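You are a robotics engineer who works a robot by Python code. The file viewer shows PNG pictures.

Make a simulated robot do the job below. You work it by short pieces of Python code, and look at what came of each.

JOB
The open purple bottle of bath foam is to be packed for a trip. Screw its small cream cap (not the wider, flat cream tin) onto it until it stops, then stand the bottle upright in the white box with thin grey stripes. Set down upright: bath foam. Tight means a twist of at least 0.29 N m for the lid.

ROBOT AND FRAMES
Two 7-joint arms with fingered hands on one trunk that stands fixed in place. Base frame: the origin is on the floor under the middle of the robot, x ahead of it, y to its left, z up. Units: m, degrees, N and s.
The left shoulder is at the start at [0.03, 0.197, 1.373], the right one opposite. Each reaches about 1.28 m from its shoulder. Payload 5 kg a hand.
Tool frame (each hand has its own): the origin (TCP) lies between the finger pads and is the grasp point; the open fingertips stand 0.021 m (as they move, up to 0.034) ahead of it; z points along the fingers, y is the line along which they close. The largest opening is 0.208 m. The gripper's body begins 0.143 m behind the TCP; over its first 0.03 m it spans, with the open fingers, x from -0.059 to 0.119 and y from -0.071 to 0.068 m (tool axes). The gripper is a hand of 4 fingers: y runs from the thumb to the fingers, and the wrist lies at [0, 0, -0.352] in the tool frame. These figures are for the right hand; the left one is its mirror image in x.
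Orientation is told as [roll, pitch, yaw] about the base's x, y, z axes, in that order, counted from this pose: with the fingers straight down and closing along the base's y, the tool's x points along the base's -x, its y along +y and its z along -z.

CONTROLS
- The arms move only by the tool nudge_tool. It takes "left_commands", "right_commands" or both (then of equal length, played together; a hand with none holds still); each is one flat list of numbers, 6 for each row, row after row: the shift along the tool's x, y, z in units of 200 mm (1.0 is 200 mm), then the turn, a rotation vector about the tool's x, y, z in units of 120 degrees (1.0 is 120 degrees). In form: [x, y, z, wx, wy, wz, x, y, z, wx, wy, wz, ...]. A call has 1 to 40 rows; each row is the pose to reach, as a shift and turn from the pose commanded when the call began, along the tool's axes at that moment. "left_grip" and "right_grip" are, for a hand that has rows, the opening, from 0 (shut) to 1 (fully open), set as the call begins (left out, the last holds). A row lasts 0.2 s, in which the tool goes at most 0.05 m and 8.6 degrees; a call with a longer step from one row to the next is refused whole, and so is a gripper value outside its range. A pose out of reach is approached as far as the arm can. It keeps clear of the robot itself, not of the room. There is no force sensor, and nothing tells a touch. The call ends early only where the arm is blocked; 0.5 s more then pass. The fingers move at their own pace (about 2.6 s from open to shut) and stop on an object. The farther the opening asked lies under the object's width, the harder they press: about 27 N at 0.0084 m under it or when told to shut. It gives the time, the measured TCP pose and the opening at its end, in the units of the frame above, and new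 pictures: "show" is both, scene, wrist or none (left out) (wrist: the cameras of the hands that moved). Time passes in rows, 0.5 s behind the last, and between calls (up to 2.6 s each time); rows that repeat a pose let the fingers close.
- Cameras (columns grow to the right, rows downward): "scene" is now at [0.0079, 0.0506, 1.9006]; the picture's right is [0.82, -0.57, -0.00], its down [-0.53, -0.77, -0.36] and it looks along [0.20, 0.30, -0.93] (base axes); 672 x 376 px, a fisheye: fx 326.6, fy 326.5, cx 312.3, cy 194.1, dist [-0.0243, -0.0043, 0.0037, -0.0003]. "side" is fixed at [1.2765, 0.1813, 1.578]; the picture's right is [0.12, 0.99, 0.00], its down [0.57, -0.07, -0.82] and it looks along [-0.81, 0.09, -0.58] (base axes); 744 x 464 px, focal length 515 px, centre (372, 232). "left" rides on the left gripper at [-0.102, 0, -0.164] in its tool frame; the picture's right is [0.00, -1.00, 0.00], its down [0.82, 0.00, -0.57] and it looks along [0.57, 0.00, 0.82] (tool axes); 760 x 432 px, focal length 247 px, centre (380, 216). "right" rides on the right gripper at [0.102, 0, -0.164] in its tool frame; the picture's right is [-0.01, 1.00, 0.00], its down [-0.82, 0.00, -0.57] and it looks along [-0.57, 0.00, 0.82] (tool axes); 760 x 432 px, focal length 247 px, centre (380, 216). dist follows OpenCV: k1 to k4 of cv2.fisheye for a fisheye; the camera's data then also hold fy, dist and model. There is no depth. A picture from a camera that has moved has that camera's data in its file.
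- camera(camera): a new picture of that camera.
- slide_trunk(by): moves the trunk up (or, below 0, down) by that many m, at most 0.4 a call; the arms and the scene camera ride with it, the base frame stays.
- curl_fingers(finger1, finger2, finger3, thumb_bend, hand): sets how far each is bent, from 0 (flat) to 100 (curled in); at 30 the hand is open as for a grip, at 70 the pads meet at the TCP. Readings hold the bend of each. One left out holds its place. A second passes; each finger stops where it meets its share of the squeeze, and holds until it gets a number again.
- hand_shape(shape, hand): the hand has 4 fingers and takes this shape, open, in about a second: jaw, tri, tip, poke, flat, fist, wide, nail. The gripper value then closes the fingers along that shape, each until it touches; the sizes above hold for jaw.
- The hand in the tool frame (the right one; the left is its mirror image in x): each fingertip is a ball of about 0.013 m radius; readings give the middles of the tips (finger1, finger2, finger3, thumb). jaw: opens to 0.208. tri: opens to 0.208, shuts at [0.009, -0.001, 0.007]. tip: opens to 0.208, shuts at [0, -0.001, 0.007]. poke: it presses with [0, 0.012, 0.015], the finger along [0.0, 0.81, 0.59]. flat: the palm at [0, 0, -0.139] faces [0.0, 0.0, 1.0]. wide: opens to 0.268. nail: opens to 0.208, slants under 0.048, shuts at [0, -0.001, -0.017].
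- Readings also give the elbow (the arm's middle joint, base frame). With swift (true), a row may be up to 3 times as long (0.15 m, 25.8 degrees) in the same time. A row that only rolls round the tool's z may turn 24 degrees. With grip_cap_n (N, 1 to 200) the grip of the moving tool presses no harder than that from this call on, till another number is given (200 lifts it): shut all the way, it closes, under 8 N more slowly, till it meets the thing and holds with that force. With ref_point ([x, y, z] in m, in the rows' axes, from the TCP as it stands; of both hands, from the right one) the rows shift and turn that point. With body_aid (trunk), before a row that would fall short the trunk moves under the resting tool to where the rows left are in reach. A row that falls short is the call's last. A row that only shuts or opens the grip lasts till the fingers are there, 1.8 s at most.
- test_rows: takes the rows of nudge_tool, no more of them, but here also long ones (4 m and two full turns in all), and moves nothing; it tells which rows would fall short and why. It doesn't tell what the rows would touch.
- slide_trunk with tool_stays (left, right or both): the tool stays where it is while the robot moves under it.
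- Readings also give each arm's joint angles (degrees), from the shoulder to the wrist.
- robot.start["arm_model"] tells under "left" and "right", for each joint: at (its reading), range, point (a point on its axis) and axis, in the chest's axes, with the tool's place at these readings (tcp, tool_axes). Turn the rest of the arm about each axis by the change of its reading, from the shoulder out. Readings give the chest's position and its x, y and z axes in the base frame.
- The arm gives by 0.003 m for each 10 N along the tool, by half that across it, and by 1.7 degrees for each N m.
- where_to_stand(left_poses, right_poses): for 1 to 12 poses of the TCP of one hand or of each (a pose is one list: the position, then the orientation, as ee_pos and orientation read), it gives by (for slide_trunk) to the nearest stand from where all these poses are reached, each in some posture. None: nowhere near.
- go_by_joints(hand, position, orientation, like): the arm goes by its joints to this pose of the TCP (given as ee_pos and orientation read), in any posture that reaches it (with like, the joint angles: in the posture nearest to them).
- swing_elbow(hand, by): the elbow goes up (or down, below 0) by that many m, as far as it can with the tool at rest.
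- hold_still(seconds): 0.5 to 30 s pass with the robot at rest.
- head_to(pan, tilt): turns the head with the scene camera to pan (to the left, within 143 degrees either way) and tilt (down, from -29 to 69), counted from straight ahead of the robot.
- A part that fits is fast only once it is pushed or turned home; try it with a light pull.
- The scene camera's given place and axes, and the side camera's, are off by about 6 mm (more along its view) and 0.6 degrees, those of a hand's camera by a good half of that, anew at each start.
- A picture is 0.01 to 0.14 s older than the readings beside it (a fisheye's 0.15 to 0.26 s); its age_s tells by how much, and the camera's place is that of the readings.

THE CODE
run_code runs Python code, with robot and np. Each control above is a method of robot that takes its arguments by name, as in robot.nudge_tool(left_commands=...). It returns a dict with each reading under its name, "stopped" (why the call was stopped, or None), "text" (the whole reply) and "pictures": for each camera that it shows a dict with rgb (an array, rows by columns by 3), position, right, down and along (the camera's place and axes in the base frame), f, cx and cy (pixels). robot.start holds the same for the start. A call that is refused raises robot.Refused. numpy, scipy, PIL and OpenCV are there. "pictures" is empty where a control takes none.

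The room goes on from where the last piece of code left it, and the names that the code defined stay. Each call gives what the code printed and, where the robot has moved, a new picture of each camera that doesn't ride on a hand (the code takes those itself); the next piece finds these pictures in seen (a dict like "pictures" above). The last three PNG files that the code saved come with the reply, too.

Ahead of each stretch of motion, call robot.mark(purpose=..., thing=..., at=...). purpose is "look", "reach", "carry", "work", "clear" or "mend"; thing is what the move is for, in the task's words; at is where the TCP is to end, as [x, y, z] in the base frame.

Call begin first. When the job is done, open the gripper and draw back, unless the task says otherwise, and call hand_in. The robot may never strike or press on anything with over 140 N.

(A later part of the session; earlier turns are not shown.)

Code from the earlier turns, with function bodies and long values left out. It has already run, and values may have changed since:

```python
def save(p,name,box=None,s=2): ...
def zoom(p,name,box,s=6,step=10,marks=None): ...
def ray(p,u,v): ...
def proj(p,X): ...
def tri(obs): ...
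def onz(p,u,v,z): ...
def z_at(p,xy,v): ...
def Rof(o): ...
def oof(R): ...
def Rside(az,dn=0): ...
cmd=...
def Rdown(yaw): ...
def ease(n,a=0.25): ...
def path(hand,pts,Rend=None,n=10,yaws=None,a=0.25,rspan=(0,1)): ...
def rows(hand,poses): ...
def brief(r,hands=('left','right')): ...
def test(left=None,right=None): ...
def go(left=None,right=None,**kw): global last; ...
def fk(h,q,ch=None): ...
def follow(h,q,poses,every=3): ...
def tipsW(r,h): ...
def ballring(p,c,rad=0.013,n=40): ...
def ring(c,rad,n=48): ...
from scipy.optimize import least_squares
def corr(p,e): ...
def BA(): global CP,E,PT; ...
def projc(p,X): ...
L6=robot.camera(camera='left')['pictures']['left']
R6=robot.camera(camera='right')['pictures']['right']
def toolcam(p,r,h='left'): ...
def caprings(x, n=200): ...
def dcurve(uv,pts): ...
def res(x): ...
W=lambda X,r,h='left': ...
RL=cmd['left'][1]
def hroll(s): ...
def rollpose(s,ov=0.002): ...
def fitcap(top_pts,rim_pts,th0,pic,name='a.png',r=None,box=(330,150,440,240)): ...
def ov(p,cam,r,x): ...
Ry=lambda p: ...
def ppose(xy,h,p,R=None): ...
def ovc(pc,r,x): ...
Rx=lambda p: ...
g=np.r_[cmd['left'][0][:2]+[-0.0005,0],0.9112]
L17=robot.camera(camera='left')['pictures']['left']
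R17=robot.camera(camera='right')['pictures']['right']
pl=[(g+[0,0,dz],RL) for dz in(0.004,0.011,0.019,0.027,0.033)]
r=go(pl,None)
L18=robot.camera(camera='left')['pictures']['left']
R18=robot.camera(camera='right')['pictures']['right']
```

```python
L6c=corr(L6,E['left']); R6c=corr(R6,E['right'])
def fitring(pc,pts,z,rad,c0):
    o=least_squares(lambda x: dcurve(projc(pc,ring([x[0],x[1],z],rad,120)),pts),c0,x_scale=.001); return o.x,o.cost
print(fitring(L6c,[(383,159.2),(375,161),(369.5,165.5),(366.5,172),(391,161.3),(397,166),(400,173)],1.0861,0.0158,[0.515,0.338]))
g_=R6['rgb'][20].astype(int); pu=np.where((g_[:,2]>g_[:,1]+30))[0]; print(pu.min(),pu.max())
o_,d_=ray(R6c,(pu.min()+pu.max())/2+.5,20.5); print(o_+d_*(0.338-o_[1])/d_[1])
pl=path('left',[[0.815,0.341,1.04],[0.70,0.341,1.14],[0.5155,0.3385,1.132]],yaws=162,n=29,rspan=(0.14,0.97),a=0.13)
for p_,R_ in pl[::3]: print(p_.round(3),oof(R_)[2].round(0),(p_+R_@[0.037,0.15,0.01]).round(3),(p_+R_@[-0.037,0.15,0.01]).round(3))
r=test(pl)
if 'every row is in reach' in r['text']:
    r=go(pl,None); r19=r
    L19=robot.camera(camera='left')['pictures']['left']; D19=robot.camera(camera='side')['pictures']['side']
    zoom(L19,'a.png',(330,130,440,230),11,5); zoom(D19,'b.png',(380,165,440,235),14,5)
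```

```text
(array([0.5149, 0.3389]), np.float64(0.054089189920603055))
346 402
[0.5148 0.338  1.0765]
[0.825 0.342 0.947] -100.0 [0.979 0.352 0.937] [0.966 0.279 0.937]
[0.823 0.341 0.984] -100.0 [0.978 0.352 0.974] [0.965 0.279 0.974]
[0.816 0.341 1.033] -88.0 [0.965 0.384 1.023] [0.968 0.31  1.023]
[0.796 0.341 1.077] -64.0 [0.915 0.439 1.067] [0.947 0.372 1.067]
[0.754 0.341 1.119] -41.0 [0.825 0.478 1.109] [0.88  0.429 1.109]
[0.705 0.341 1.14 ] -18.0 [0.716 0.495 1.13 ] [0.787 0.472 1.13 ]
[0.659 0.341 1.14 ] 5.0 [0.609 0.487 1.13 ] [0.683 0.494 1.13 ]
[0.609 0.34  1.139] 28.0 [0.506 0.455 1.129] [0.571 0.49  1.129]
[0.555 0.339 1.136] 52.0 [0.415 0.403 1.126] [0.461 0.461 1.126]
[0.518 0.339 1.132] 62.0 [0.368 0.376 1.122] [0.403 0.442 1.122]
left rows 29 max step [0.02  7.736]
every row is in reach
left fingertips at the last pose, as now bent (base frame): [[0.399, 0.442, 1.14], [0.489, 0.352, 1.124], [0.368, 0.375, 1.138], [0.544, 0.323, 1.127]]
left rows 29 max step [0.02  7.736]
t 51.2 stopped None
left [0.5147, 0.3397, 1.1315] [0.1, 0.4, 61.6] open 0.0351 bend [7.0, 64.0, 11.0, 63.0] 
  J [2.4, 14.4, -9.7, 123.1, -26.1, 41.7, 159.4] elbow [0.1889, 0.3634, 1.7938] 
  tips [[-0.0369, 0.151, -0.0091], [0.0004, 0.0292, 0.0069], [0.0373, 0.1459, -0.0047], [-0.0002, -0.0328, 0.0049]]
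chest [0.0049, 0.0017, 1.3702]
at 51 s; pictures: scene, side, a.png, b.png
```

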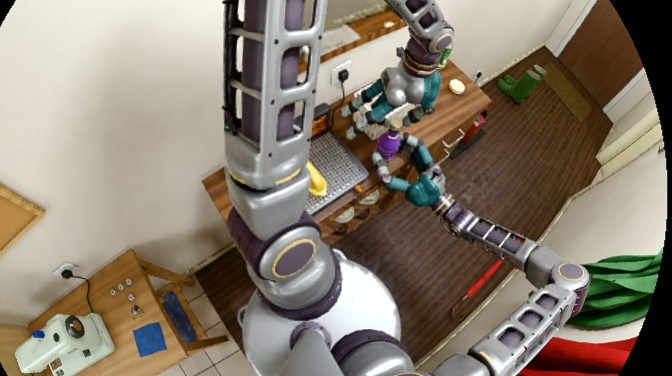

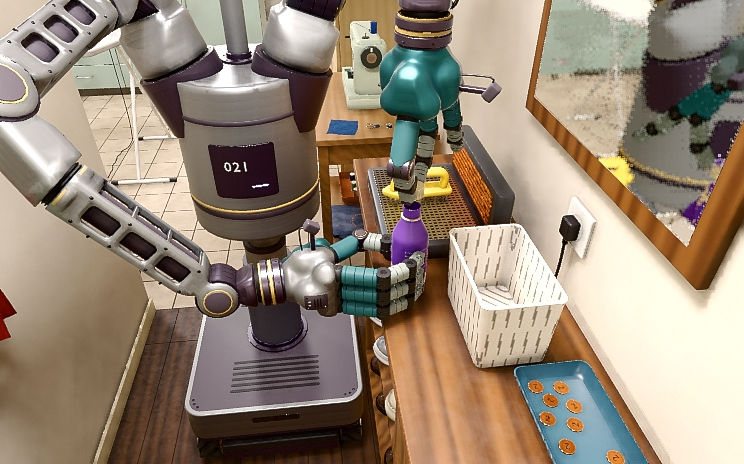

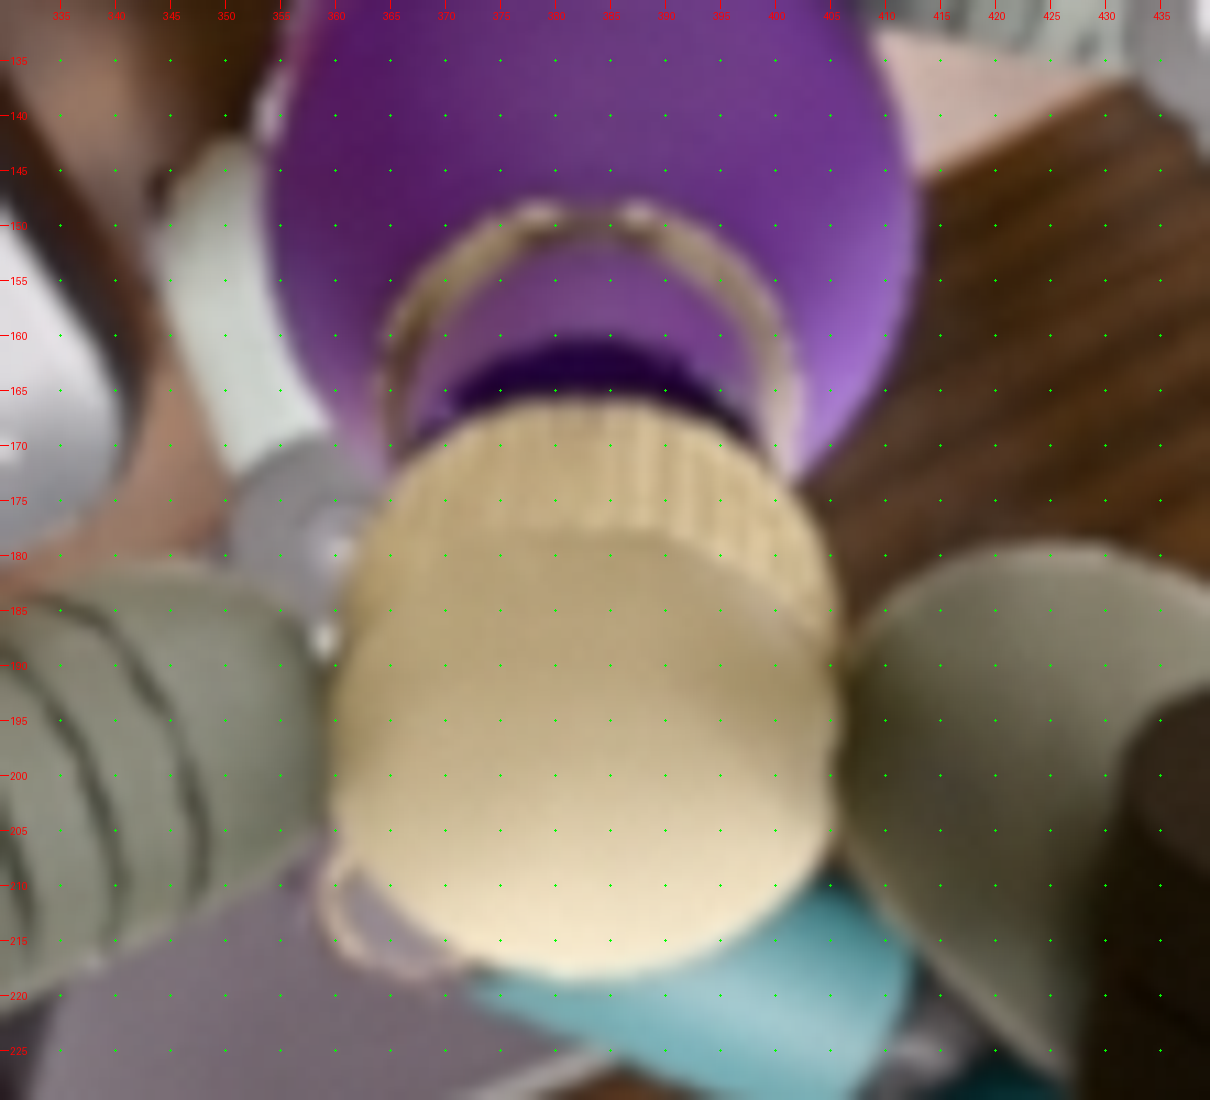

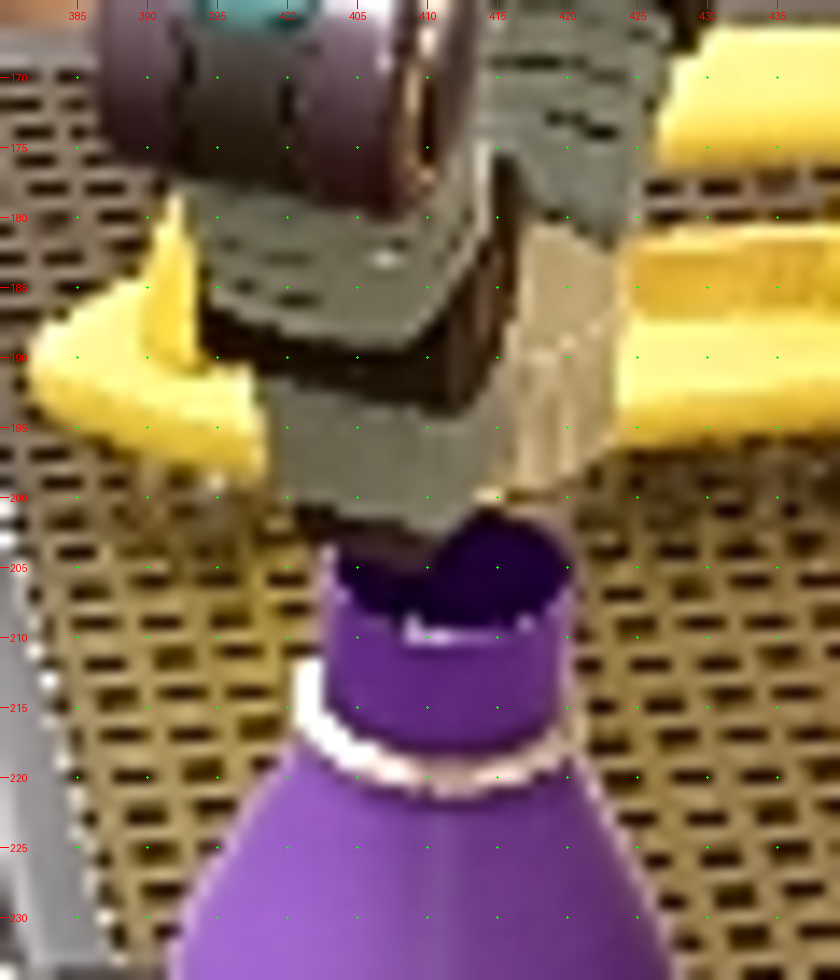

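```python
L19c=corr(L19,E['left']); D19c=corr(D19,E['side']); zc=r19['left_ee_pos'][2]-0.005
mo,c1=fitring(L19c,[(383,159.7),(376,161),(371,164),(390,161.2),(395,164.5)],1.0861,0.0152,[0.515,0.338])
co,c2=fitring(L19c,[(383,147.8),(374,149.6),(367,155),(363.6,163),(392,149.6),(399,155),(402.2,163)],1.0640,0.0195,[0.515,0.338])
ct,c3=fitring(L19c,[(382,218.8),(372,217),(364,211.5),(392,217.2),(401,211),(383,177.3),(392,179.2),(399,183.5)],zc,0.0192,[0.515,0.338])
cb,c4=fitring(L19c,[(382,165.4),(373,167.3),(365,172.8),(361,179),(392,167),(400,172),(404.5,179)],zc-0.0193,0.0192,[0.515,0.338])
print('mouth',mo,c1,'collar',co,c2,'captop',ct,c3,'capbot',cb,c4,'tcp',r19['left_ee_pos'])
R19=robot.camera(camera='right')['pictures']['right']; R19c=corr(R19,E['right'])
for v in(48.7,): o_,d_=ray(R19c,374.8,v+.5); print('collar z',o_+d_*(0.338-o_[1])/d_[1])
zoom(D19,'b.png',(380,165,440,235),14,5,np.vstack([projc(D19c,ring([*mo,1.0861],0.0158)),projc(D19c,ring([*cb,zc-0.0193],0.019)),projc(D19c,ring([*ct,zc],0.019))]))
```

```text
mouth [0.5159 0.3412] 0.012660550777961853 collar [0.5156 0.34  ] 0.07512192189673038 captop [0.5146 0.3402] 0.11826433147975915 capbot [0.5158 0.3411] 0.155718290730081 tcp [0.5147, 0.3397, 1.1315]
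collar z [0.5145 0.338  1.0648]
at 51 s; pictures: b.png
```

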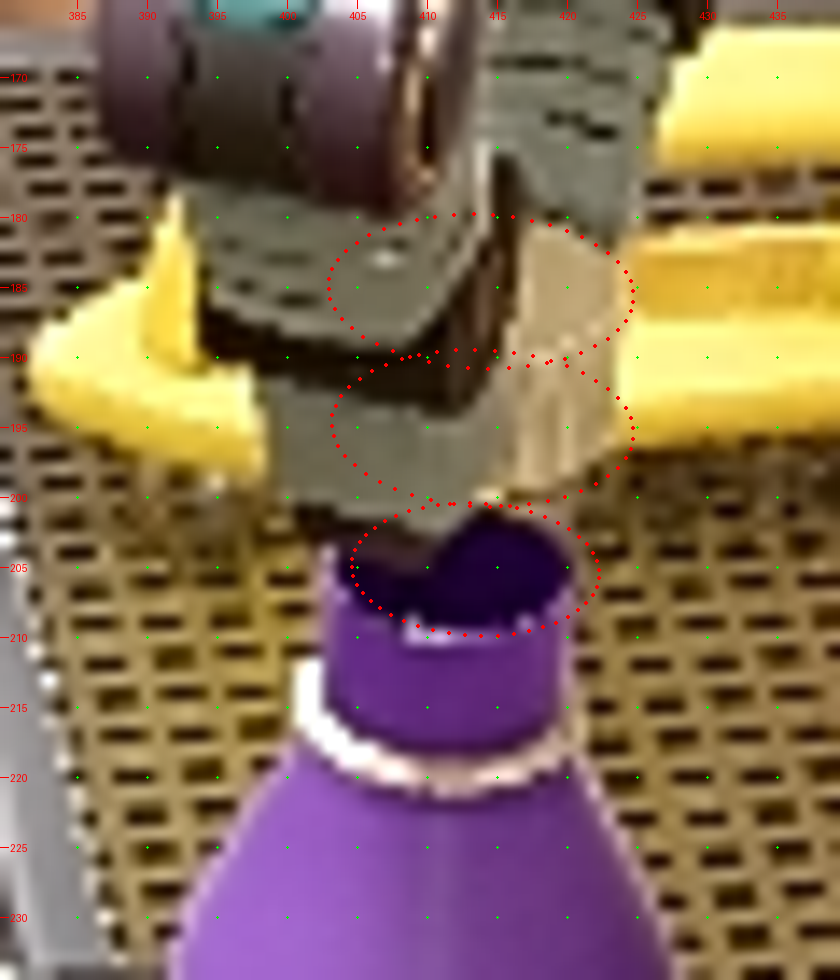

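```python
Mc=cmd['left'][0][:2]+[-0.0004,-0.001]; RB=cmd['left'][1]
pl=[(np.r_[Mc,z],RB) for z in(1.126,1.118,1.112,1.107,1.102,1.098,1.095)]
robot.mark(purpose='carry',thing='small cream cap',at=[float(Mc[0]),float(Mc[1]),1.095])
r=go(pl,None); r20=r; brief(r,['right'])
L20=robot.camera(camera='left')['pictures']['left']; D20=robot.camera(camera='side')['pictures']['side']; R20=robot.camera(camera='right')['pictures']['right']
zoom(L20,'a.png',(330,150,440,240),11,5); zoom(R20,'b.png',(280,0,480,100),7,10);zoom(D20,'c.png',(380,175,440,245),14,5)
```

```text
left rows 7 max step [0.008 0.   ]
t 53.0 stopped None
left [0.5141, 0.3368, 1.0955] [0.1, 0.0, 62.1] open 0.0339 bend [7.0, 64.0, 12.0, 63.0] 
  J [4.5, 17.8, -8.8, 124.5, -29.1, 36.9, 162.6] elbow [0.2181, 0.3655, 1.7838] 
  tips [[-0.0369, 0.151, -0.0091], [0.0004, 0.0292, 0.0069], [0.0371, 0.1451, -0.0047], [0.0003, -0.033, 0.0058]]
chest [0.0039, 0.0014, 1.3705]
t 53.0 stopped None
right [0.5199, 0.3339, 0.9622] [-151.3, 89.9, 125.6] open 0.0608 bend [60.0, 60.0, 60.0, 57.0] 
  J [16.5, 89.2, 21.5, 93.9, 63.3, 49.5, -80.3] elbow [0.4937, -0.2989, 1.3043] 
  tips [[0.0372, 0.039, 0.0079], [-0.0006, 0.0388, 0.0069], [-0.0369, 0.0389, 0.0079], [-0.0001, -0.0489, 0.0061]]
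chest [0.0039, 0.0014, 1.3705]
at 53 s; pictures: scene, side, a.png, b.png, c.png
```

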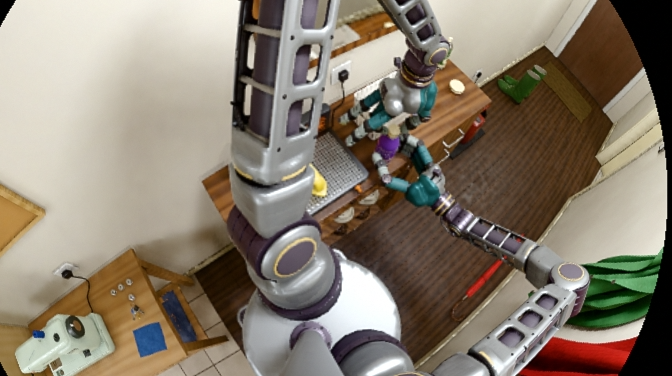

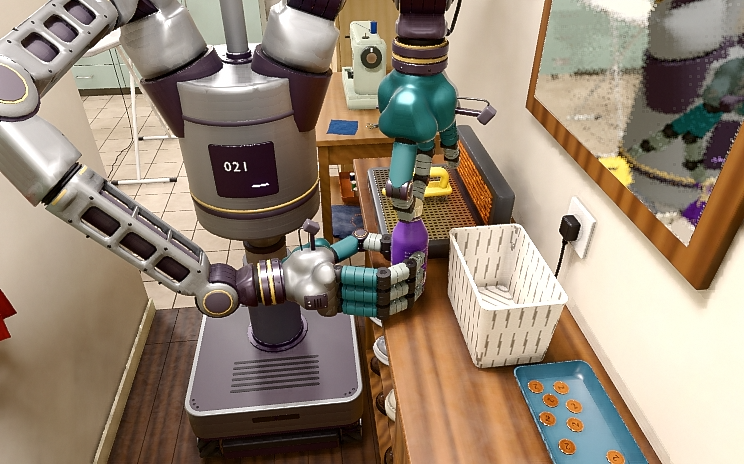

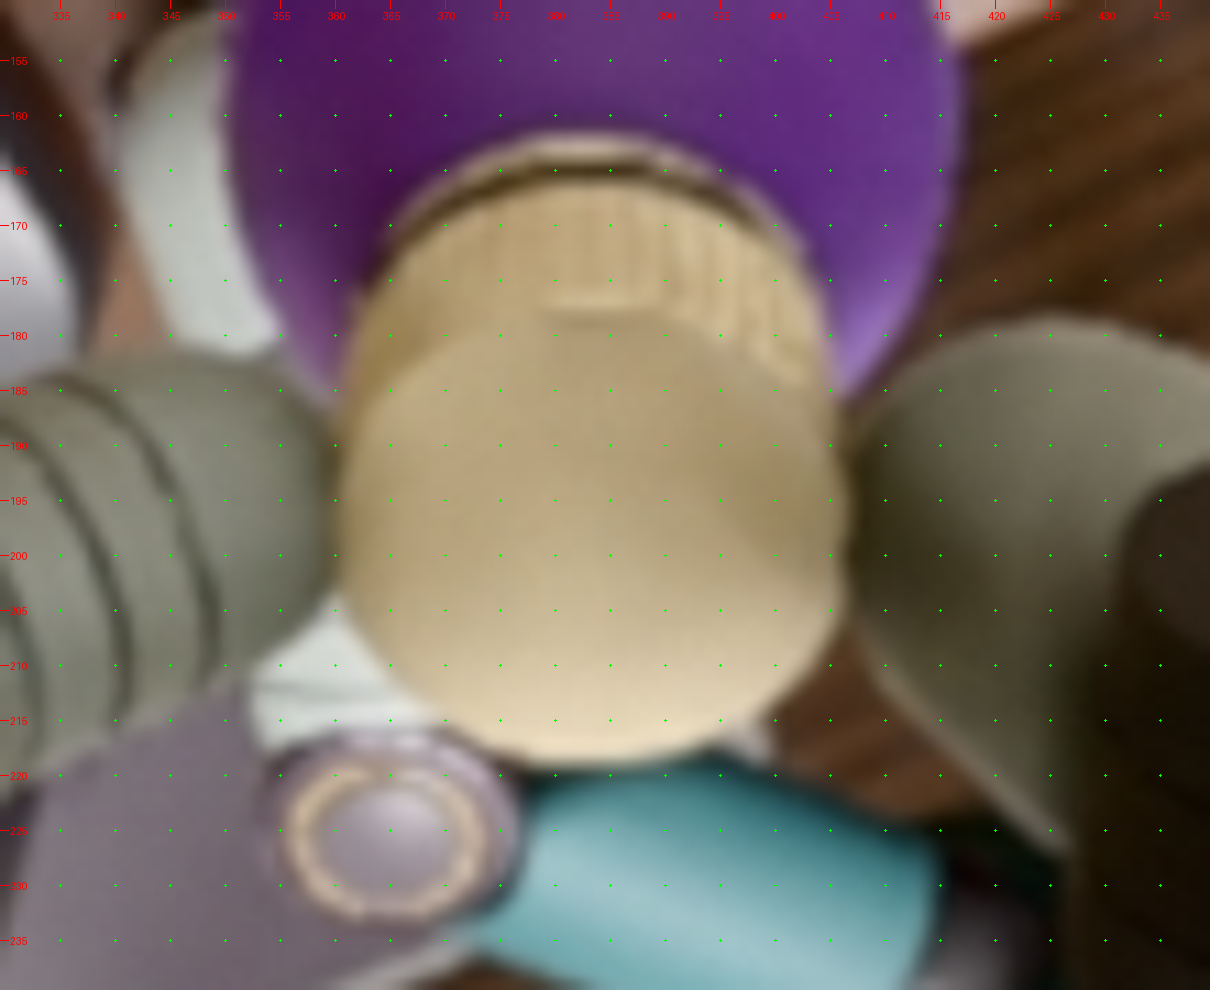

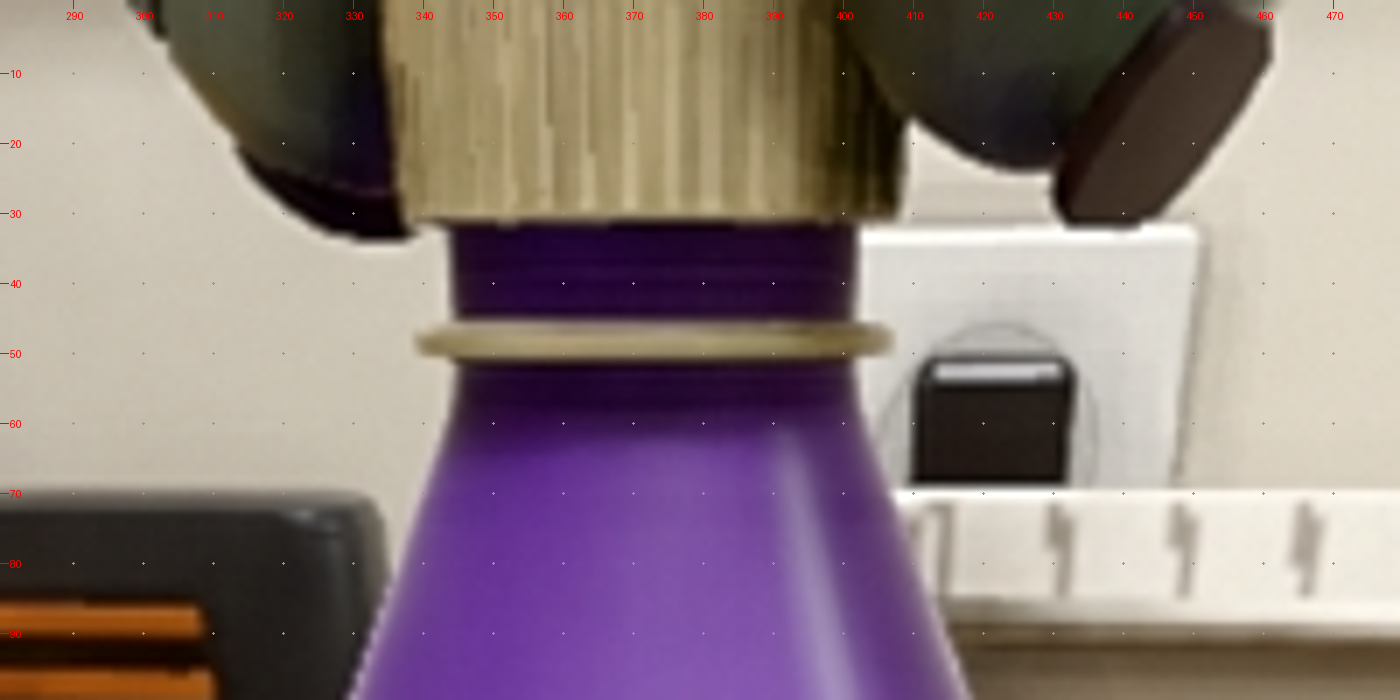

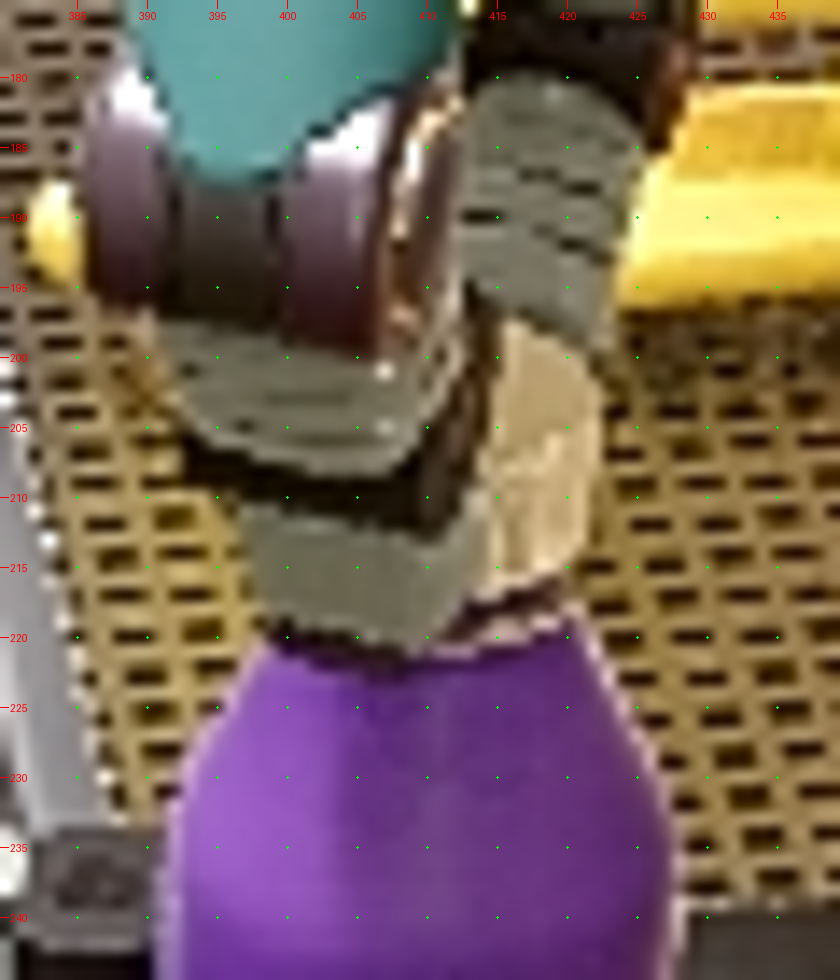

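```python
Mc=Mc+[0,0.0006]
pl=[(np.r_[Mc,z],RB) for z in(1.092,1.089,1.087)]
robot.mark(purpose='work',thing='small cream cap',at=[float(Mc[0]),float(Mc[1]),1.087])
r=go(pl,None); r21=r
L21=robot.camera(camera='left')['pictures']['left']; R21=robot.camera(camera='right')['pictures']['right']
zoom(L21,'a.png',(330,150,440,240),11,5); zoom(R21,'b.png',(280,0,480,100),7,10)
```

```text
left rows 3 max step [0.003 0.   ]
t 53.8 stopped None
left [0.515, 0.3388, 1.0887] [0.1, 0.0, 62.1] open 0.0335 bend [7.0, 64.0, 12.0, 63.0] 
  J [4.5, 18.5, -9.1, 124.6, -29.4, 36.0, 162.8] elbow [0.2187, 0.3649, 1.7757] 
  tips [[-0.0369, 0.151, -0.0091], [0.0002, 0.0276, 0.0087], [0.0371, 0.1451, -0.0047], [0.0003, -0.033, 0.0058]]
chest [0.004, 0.0014, 1.3705]
at 54 s; pictures: scene, side, a.png, b.png
```

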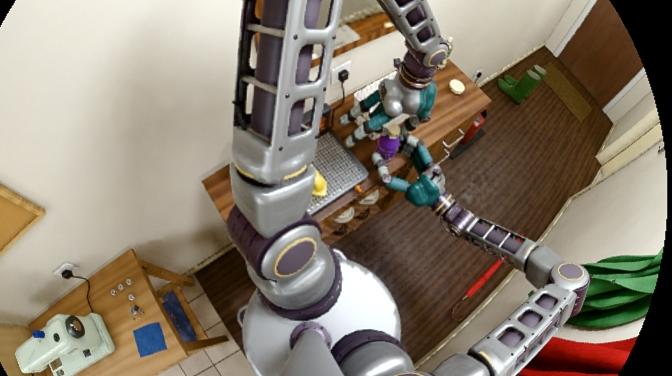

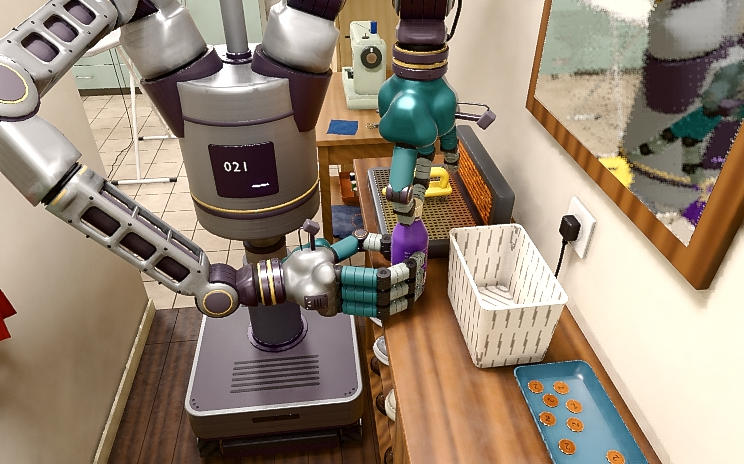

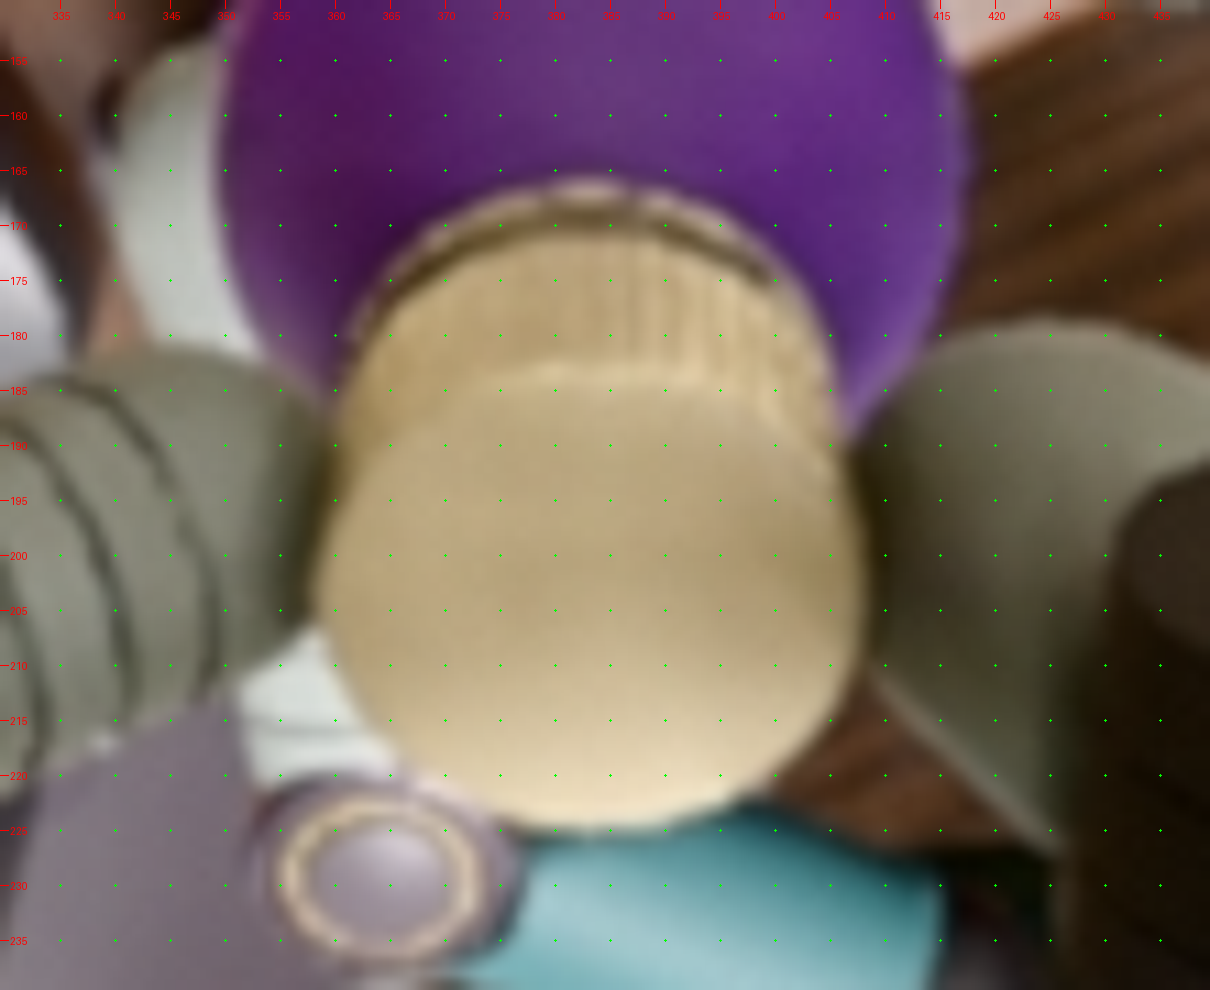

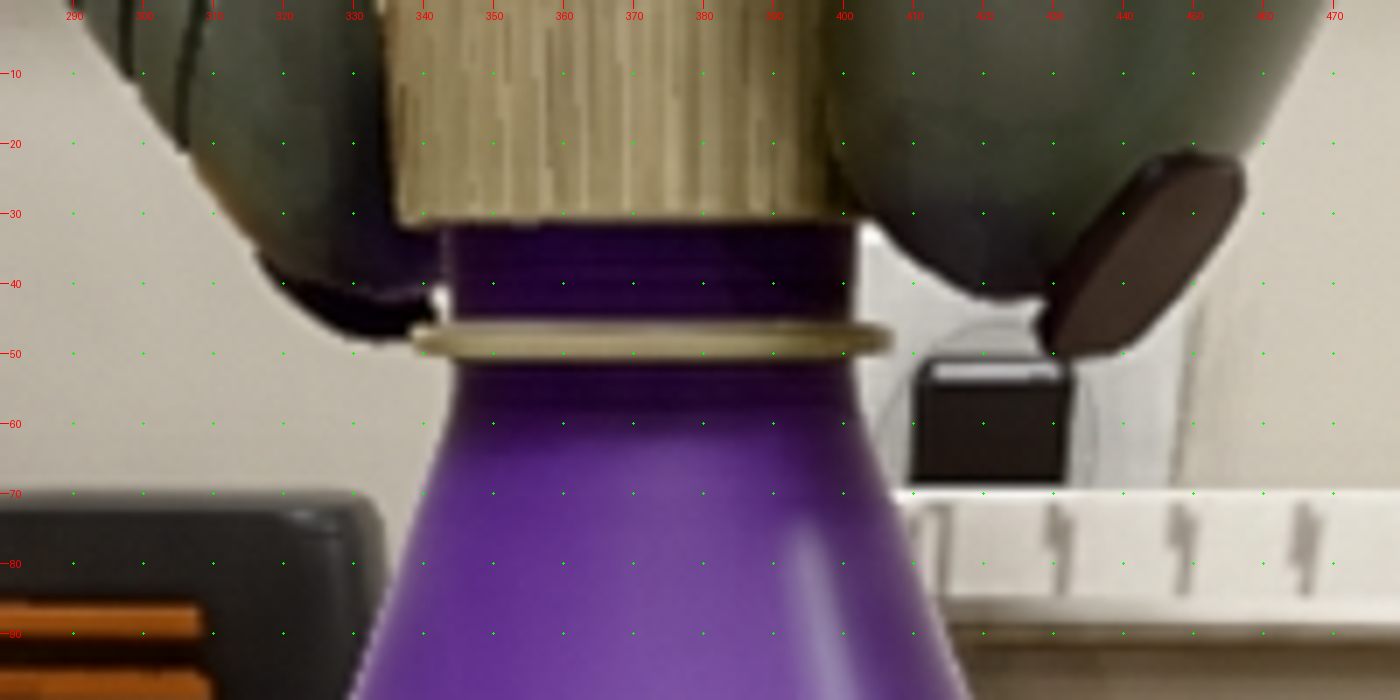

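```python
def turn(y0,y1,z0,z1,n,a=0.15):
    return [(np.r_[Mc,z0+(z1-z0)*s],Rdown(y0+(y1-y0)*s)) for s in ease(n,a)]
print(oof(cmd['left'][1]))
robot.mark(purpose='work',thing='small cream cap',at=[float(Mc[0]),float(Mc[1]),1.086])
pl=turn(62,-118,1.087,1.0862,13)
try: r=go(pl,None,grip_cap_n=18)
except robot.Refused as e:
    print('refused',e); pl=turn(62,-118,1.087,1.087,13); r=go(pl,None,grip_cap_n=18)
r22=r; brief(r,['right'])
L22=robot.camera(camera='left')['pictures']['left']; R22=robot.camera(camera='right')['pictures']['right']
zoom(L22,'a.png',(330,150,440,240),11,5); zoom(R22,'b.png',(280,0,480,100),7,10); save(R22,'c.png')
```

```text
[ 0.  0. 62.]
left rows 13 max step [ 0.   16.29]
t 56.8 stopped None
left [0.5138, 0.3373, 1.0852] [0.0, -0.6, -117.4] open 0.0333 bend [25.0, 65.0, 25.0, 63.0] 
  J [33.1, 19.8, 23.4, 124.6, -43.1, 41.6, -4.8] elbow [0.209, 0.4351, 1.7524] 
  tips [[-0.037, 0.1248, 0.0057], [0.0002, 0.0273, 0.0069], [0.037, 0.124, 0.0063], [-0.0003, -0.031, 0.0056]]
chest [0.0046, 0.0018, 1.3714]
t 56.8 stopped None
right [0.5196, 0.3341, 0.9622] [120.2, 89.9, 37.2] open 0.0604 bend [60.0, 60.0, 60.0, 57.0] 
  J [16.6, 89.1, 21.6, 94.2, 63.3, 49.3, -80.5] elbow [0.4918, -0.3009, 1.3002] 
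  tips [[0.0372, 0.039, 0.0079], [-0.0006, 0.0388, 0.0069], [-0.0369, 0.0389, 0.0079], [-0.0003, -0.0497, 0.006]]
chest [0.0046, 0.0018, 1.3714]
at 57 s; pictures: scene, side, a.png, b.png, c.png
```

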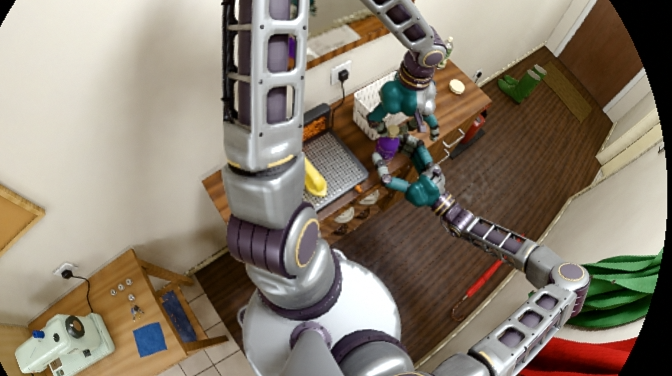

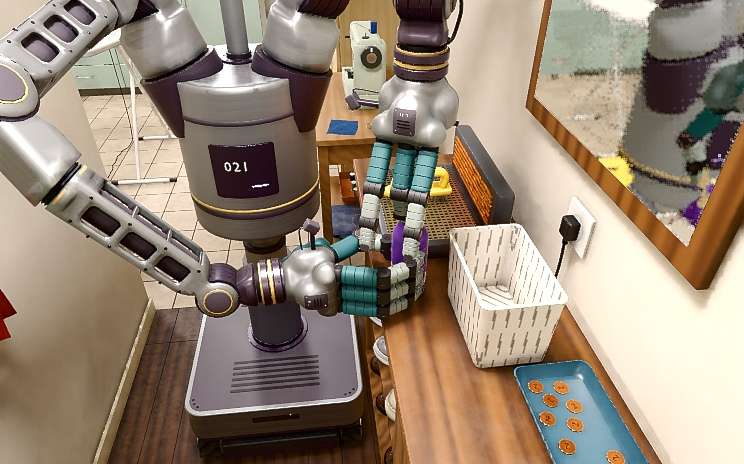

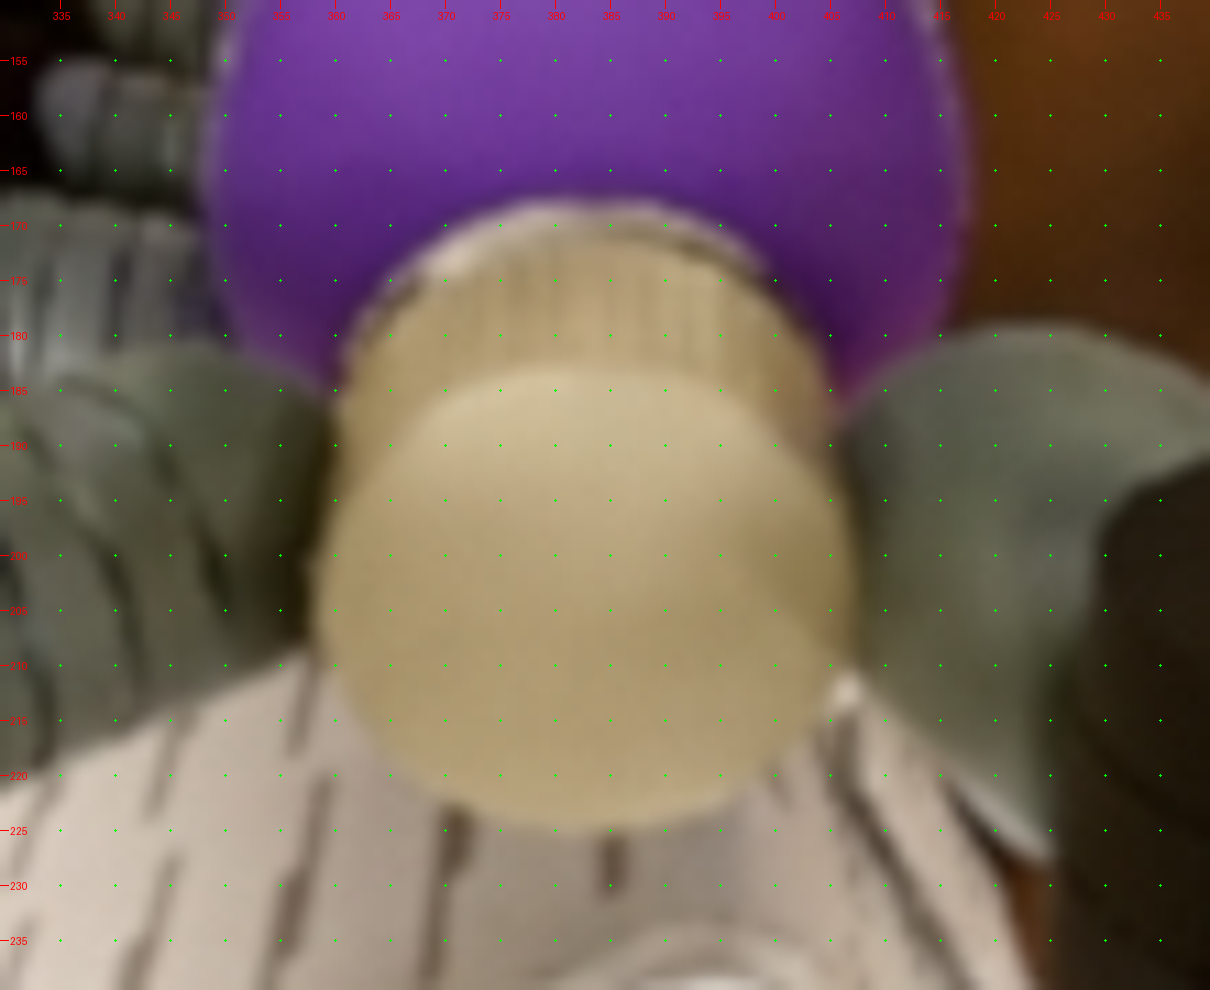

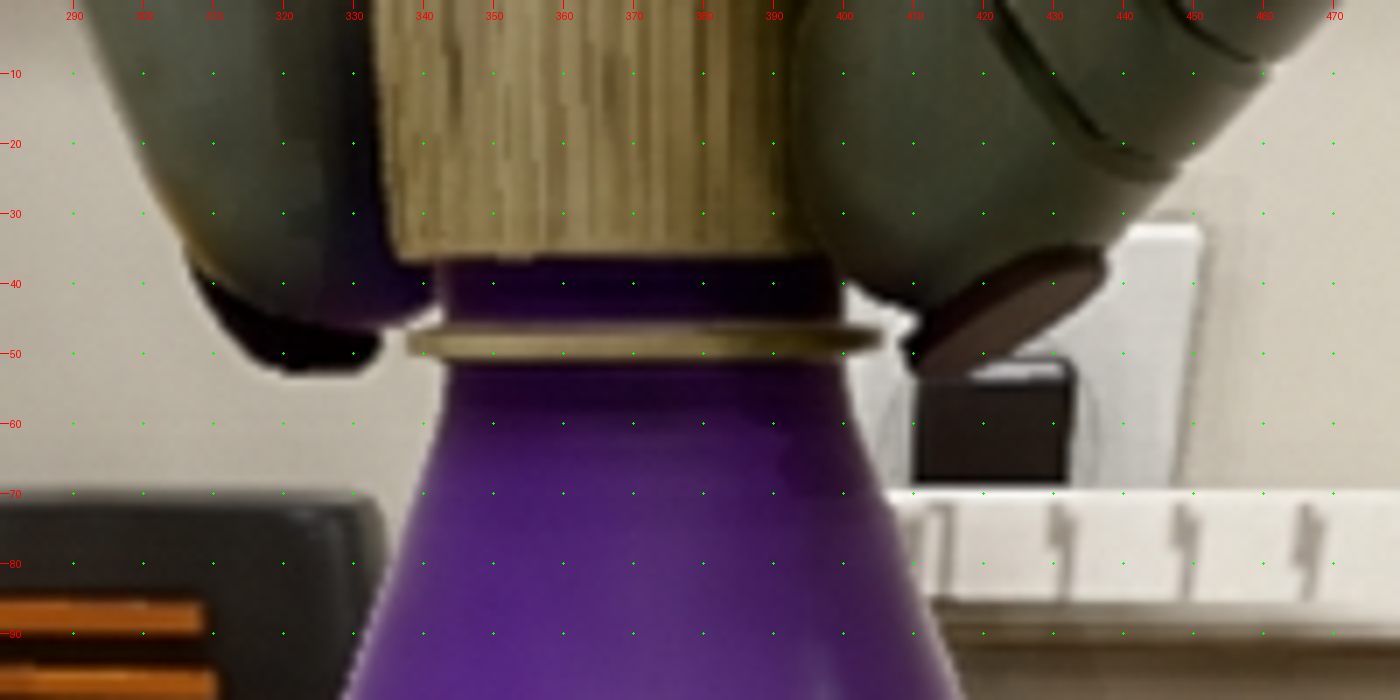

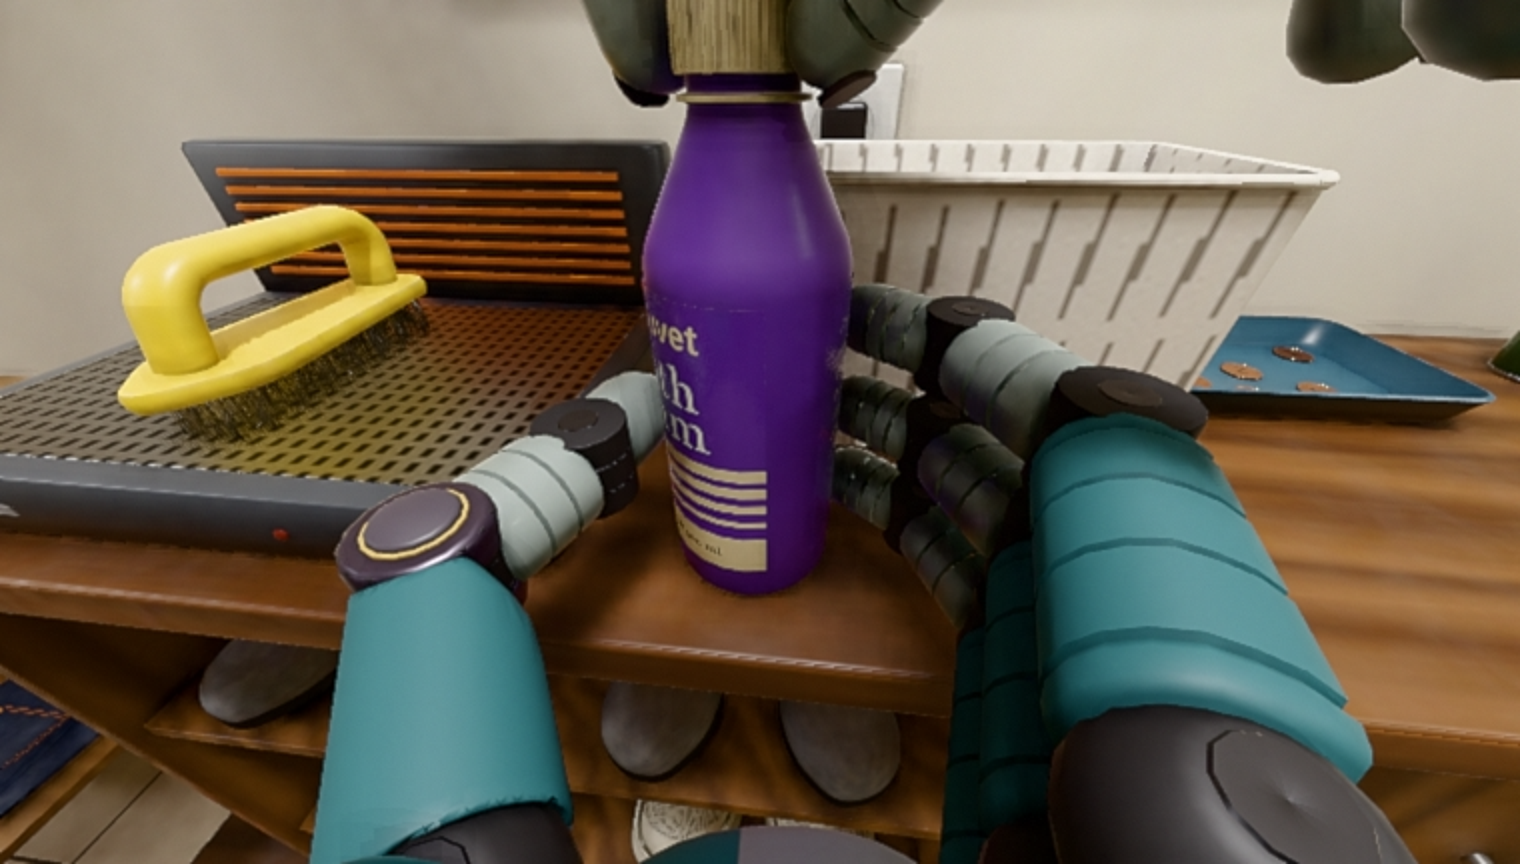

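```python
pl=turn(-118,-238,1.0862,1.0850,10,0.2)
r=test(pl)
if 'every row is in reach' in r['text']:
    r=go(pl,None); r23=r; brief(r,['right'])
    L23=robot.camera(camera='left')['pictures']['left']; R23=robot.camera(camera='right')['pictures']['right']
    zoom(L23,'a.png',(330,150,440,240),11,5); zoom(R23,'b.png',(280,0,480,100),7,10); save(R23,'c.png')
```

```text
left rows 10 max step [ 0. 15.]
every row is in reach
left fingertips at the last pose, as now bent (base frame): [[0.389, 0.303, 1.079], [0.492, 0.324, 1.077], [0.429, 0.241, 1.079], [0.541, 0.355, 1.08]]
left rows 10 max step [ 0. 15.]
t 59.2 stopped None
left [0.5142, 0.337, 1.0848] [0.4, 0.2, 122.7] open 0.033 bend [26.0, 65.0, 26.0, 63.0] 
  J [50.5, 24.3, 44.4, 124.6, -52.8, 47.9, -116.3] elbow [0.1971, 0.4881, 1.7175] 
  tips [[-0.0372, 0.1241, 0.0064], [0.0002, 0.0273, 0.0069], [0.0366, 0.1228, 0.0061], [-0.0003, -0.031, 0.0056]]
chest [0.0047, 0.0019, 1.3714]
t 59.2 stopped None
right [0.5196, 0.3341, 0.9626] [23.1, 89.7, -60.7] open 0.0603 bend [61.0, 61.0, 61.0, 57.0] 
  J [17.0, 88.9, 22.0, 94.9, 64.1, 48.3, -81.4] elbow [0.4913, -0.3042, 1.2994] 
  tips [[0.0366, 0.0384, 0.0083], [0.0, 0.038, 0.0073], [-0.0368, 0.0377, 0.0067], [-0.0003, -0.0497, 0.006]]
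chest [0.0047, 0.0019, 1.3714]
at 59 s; pictures: scene, side, a.png, b.png, c.png
```

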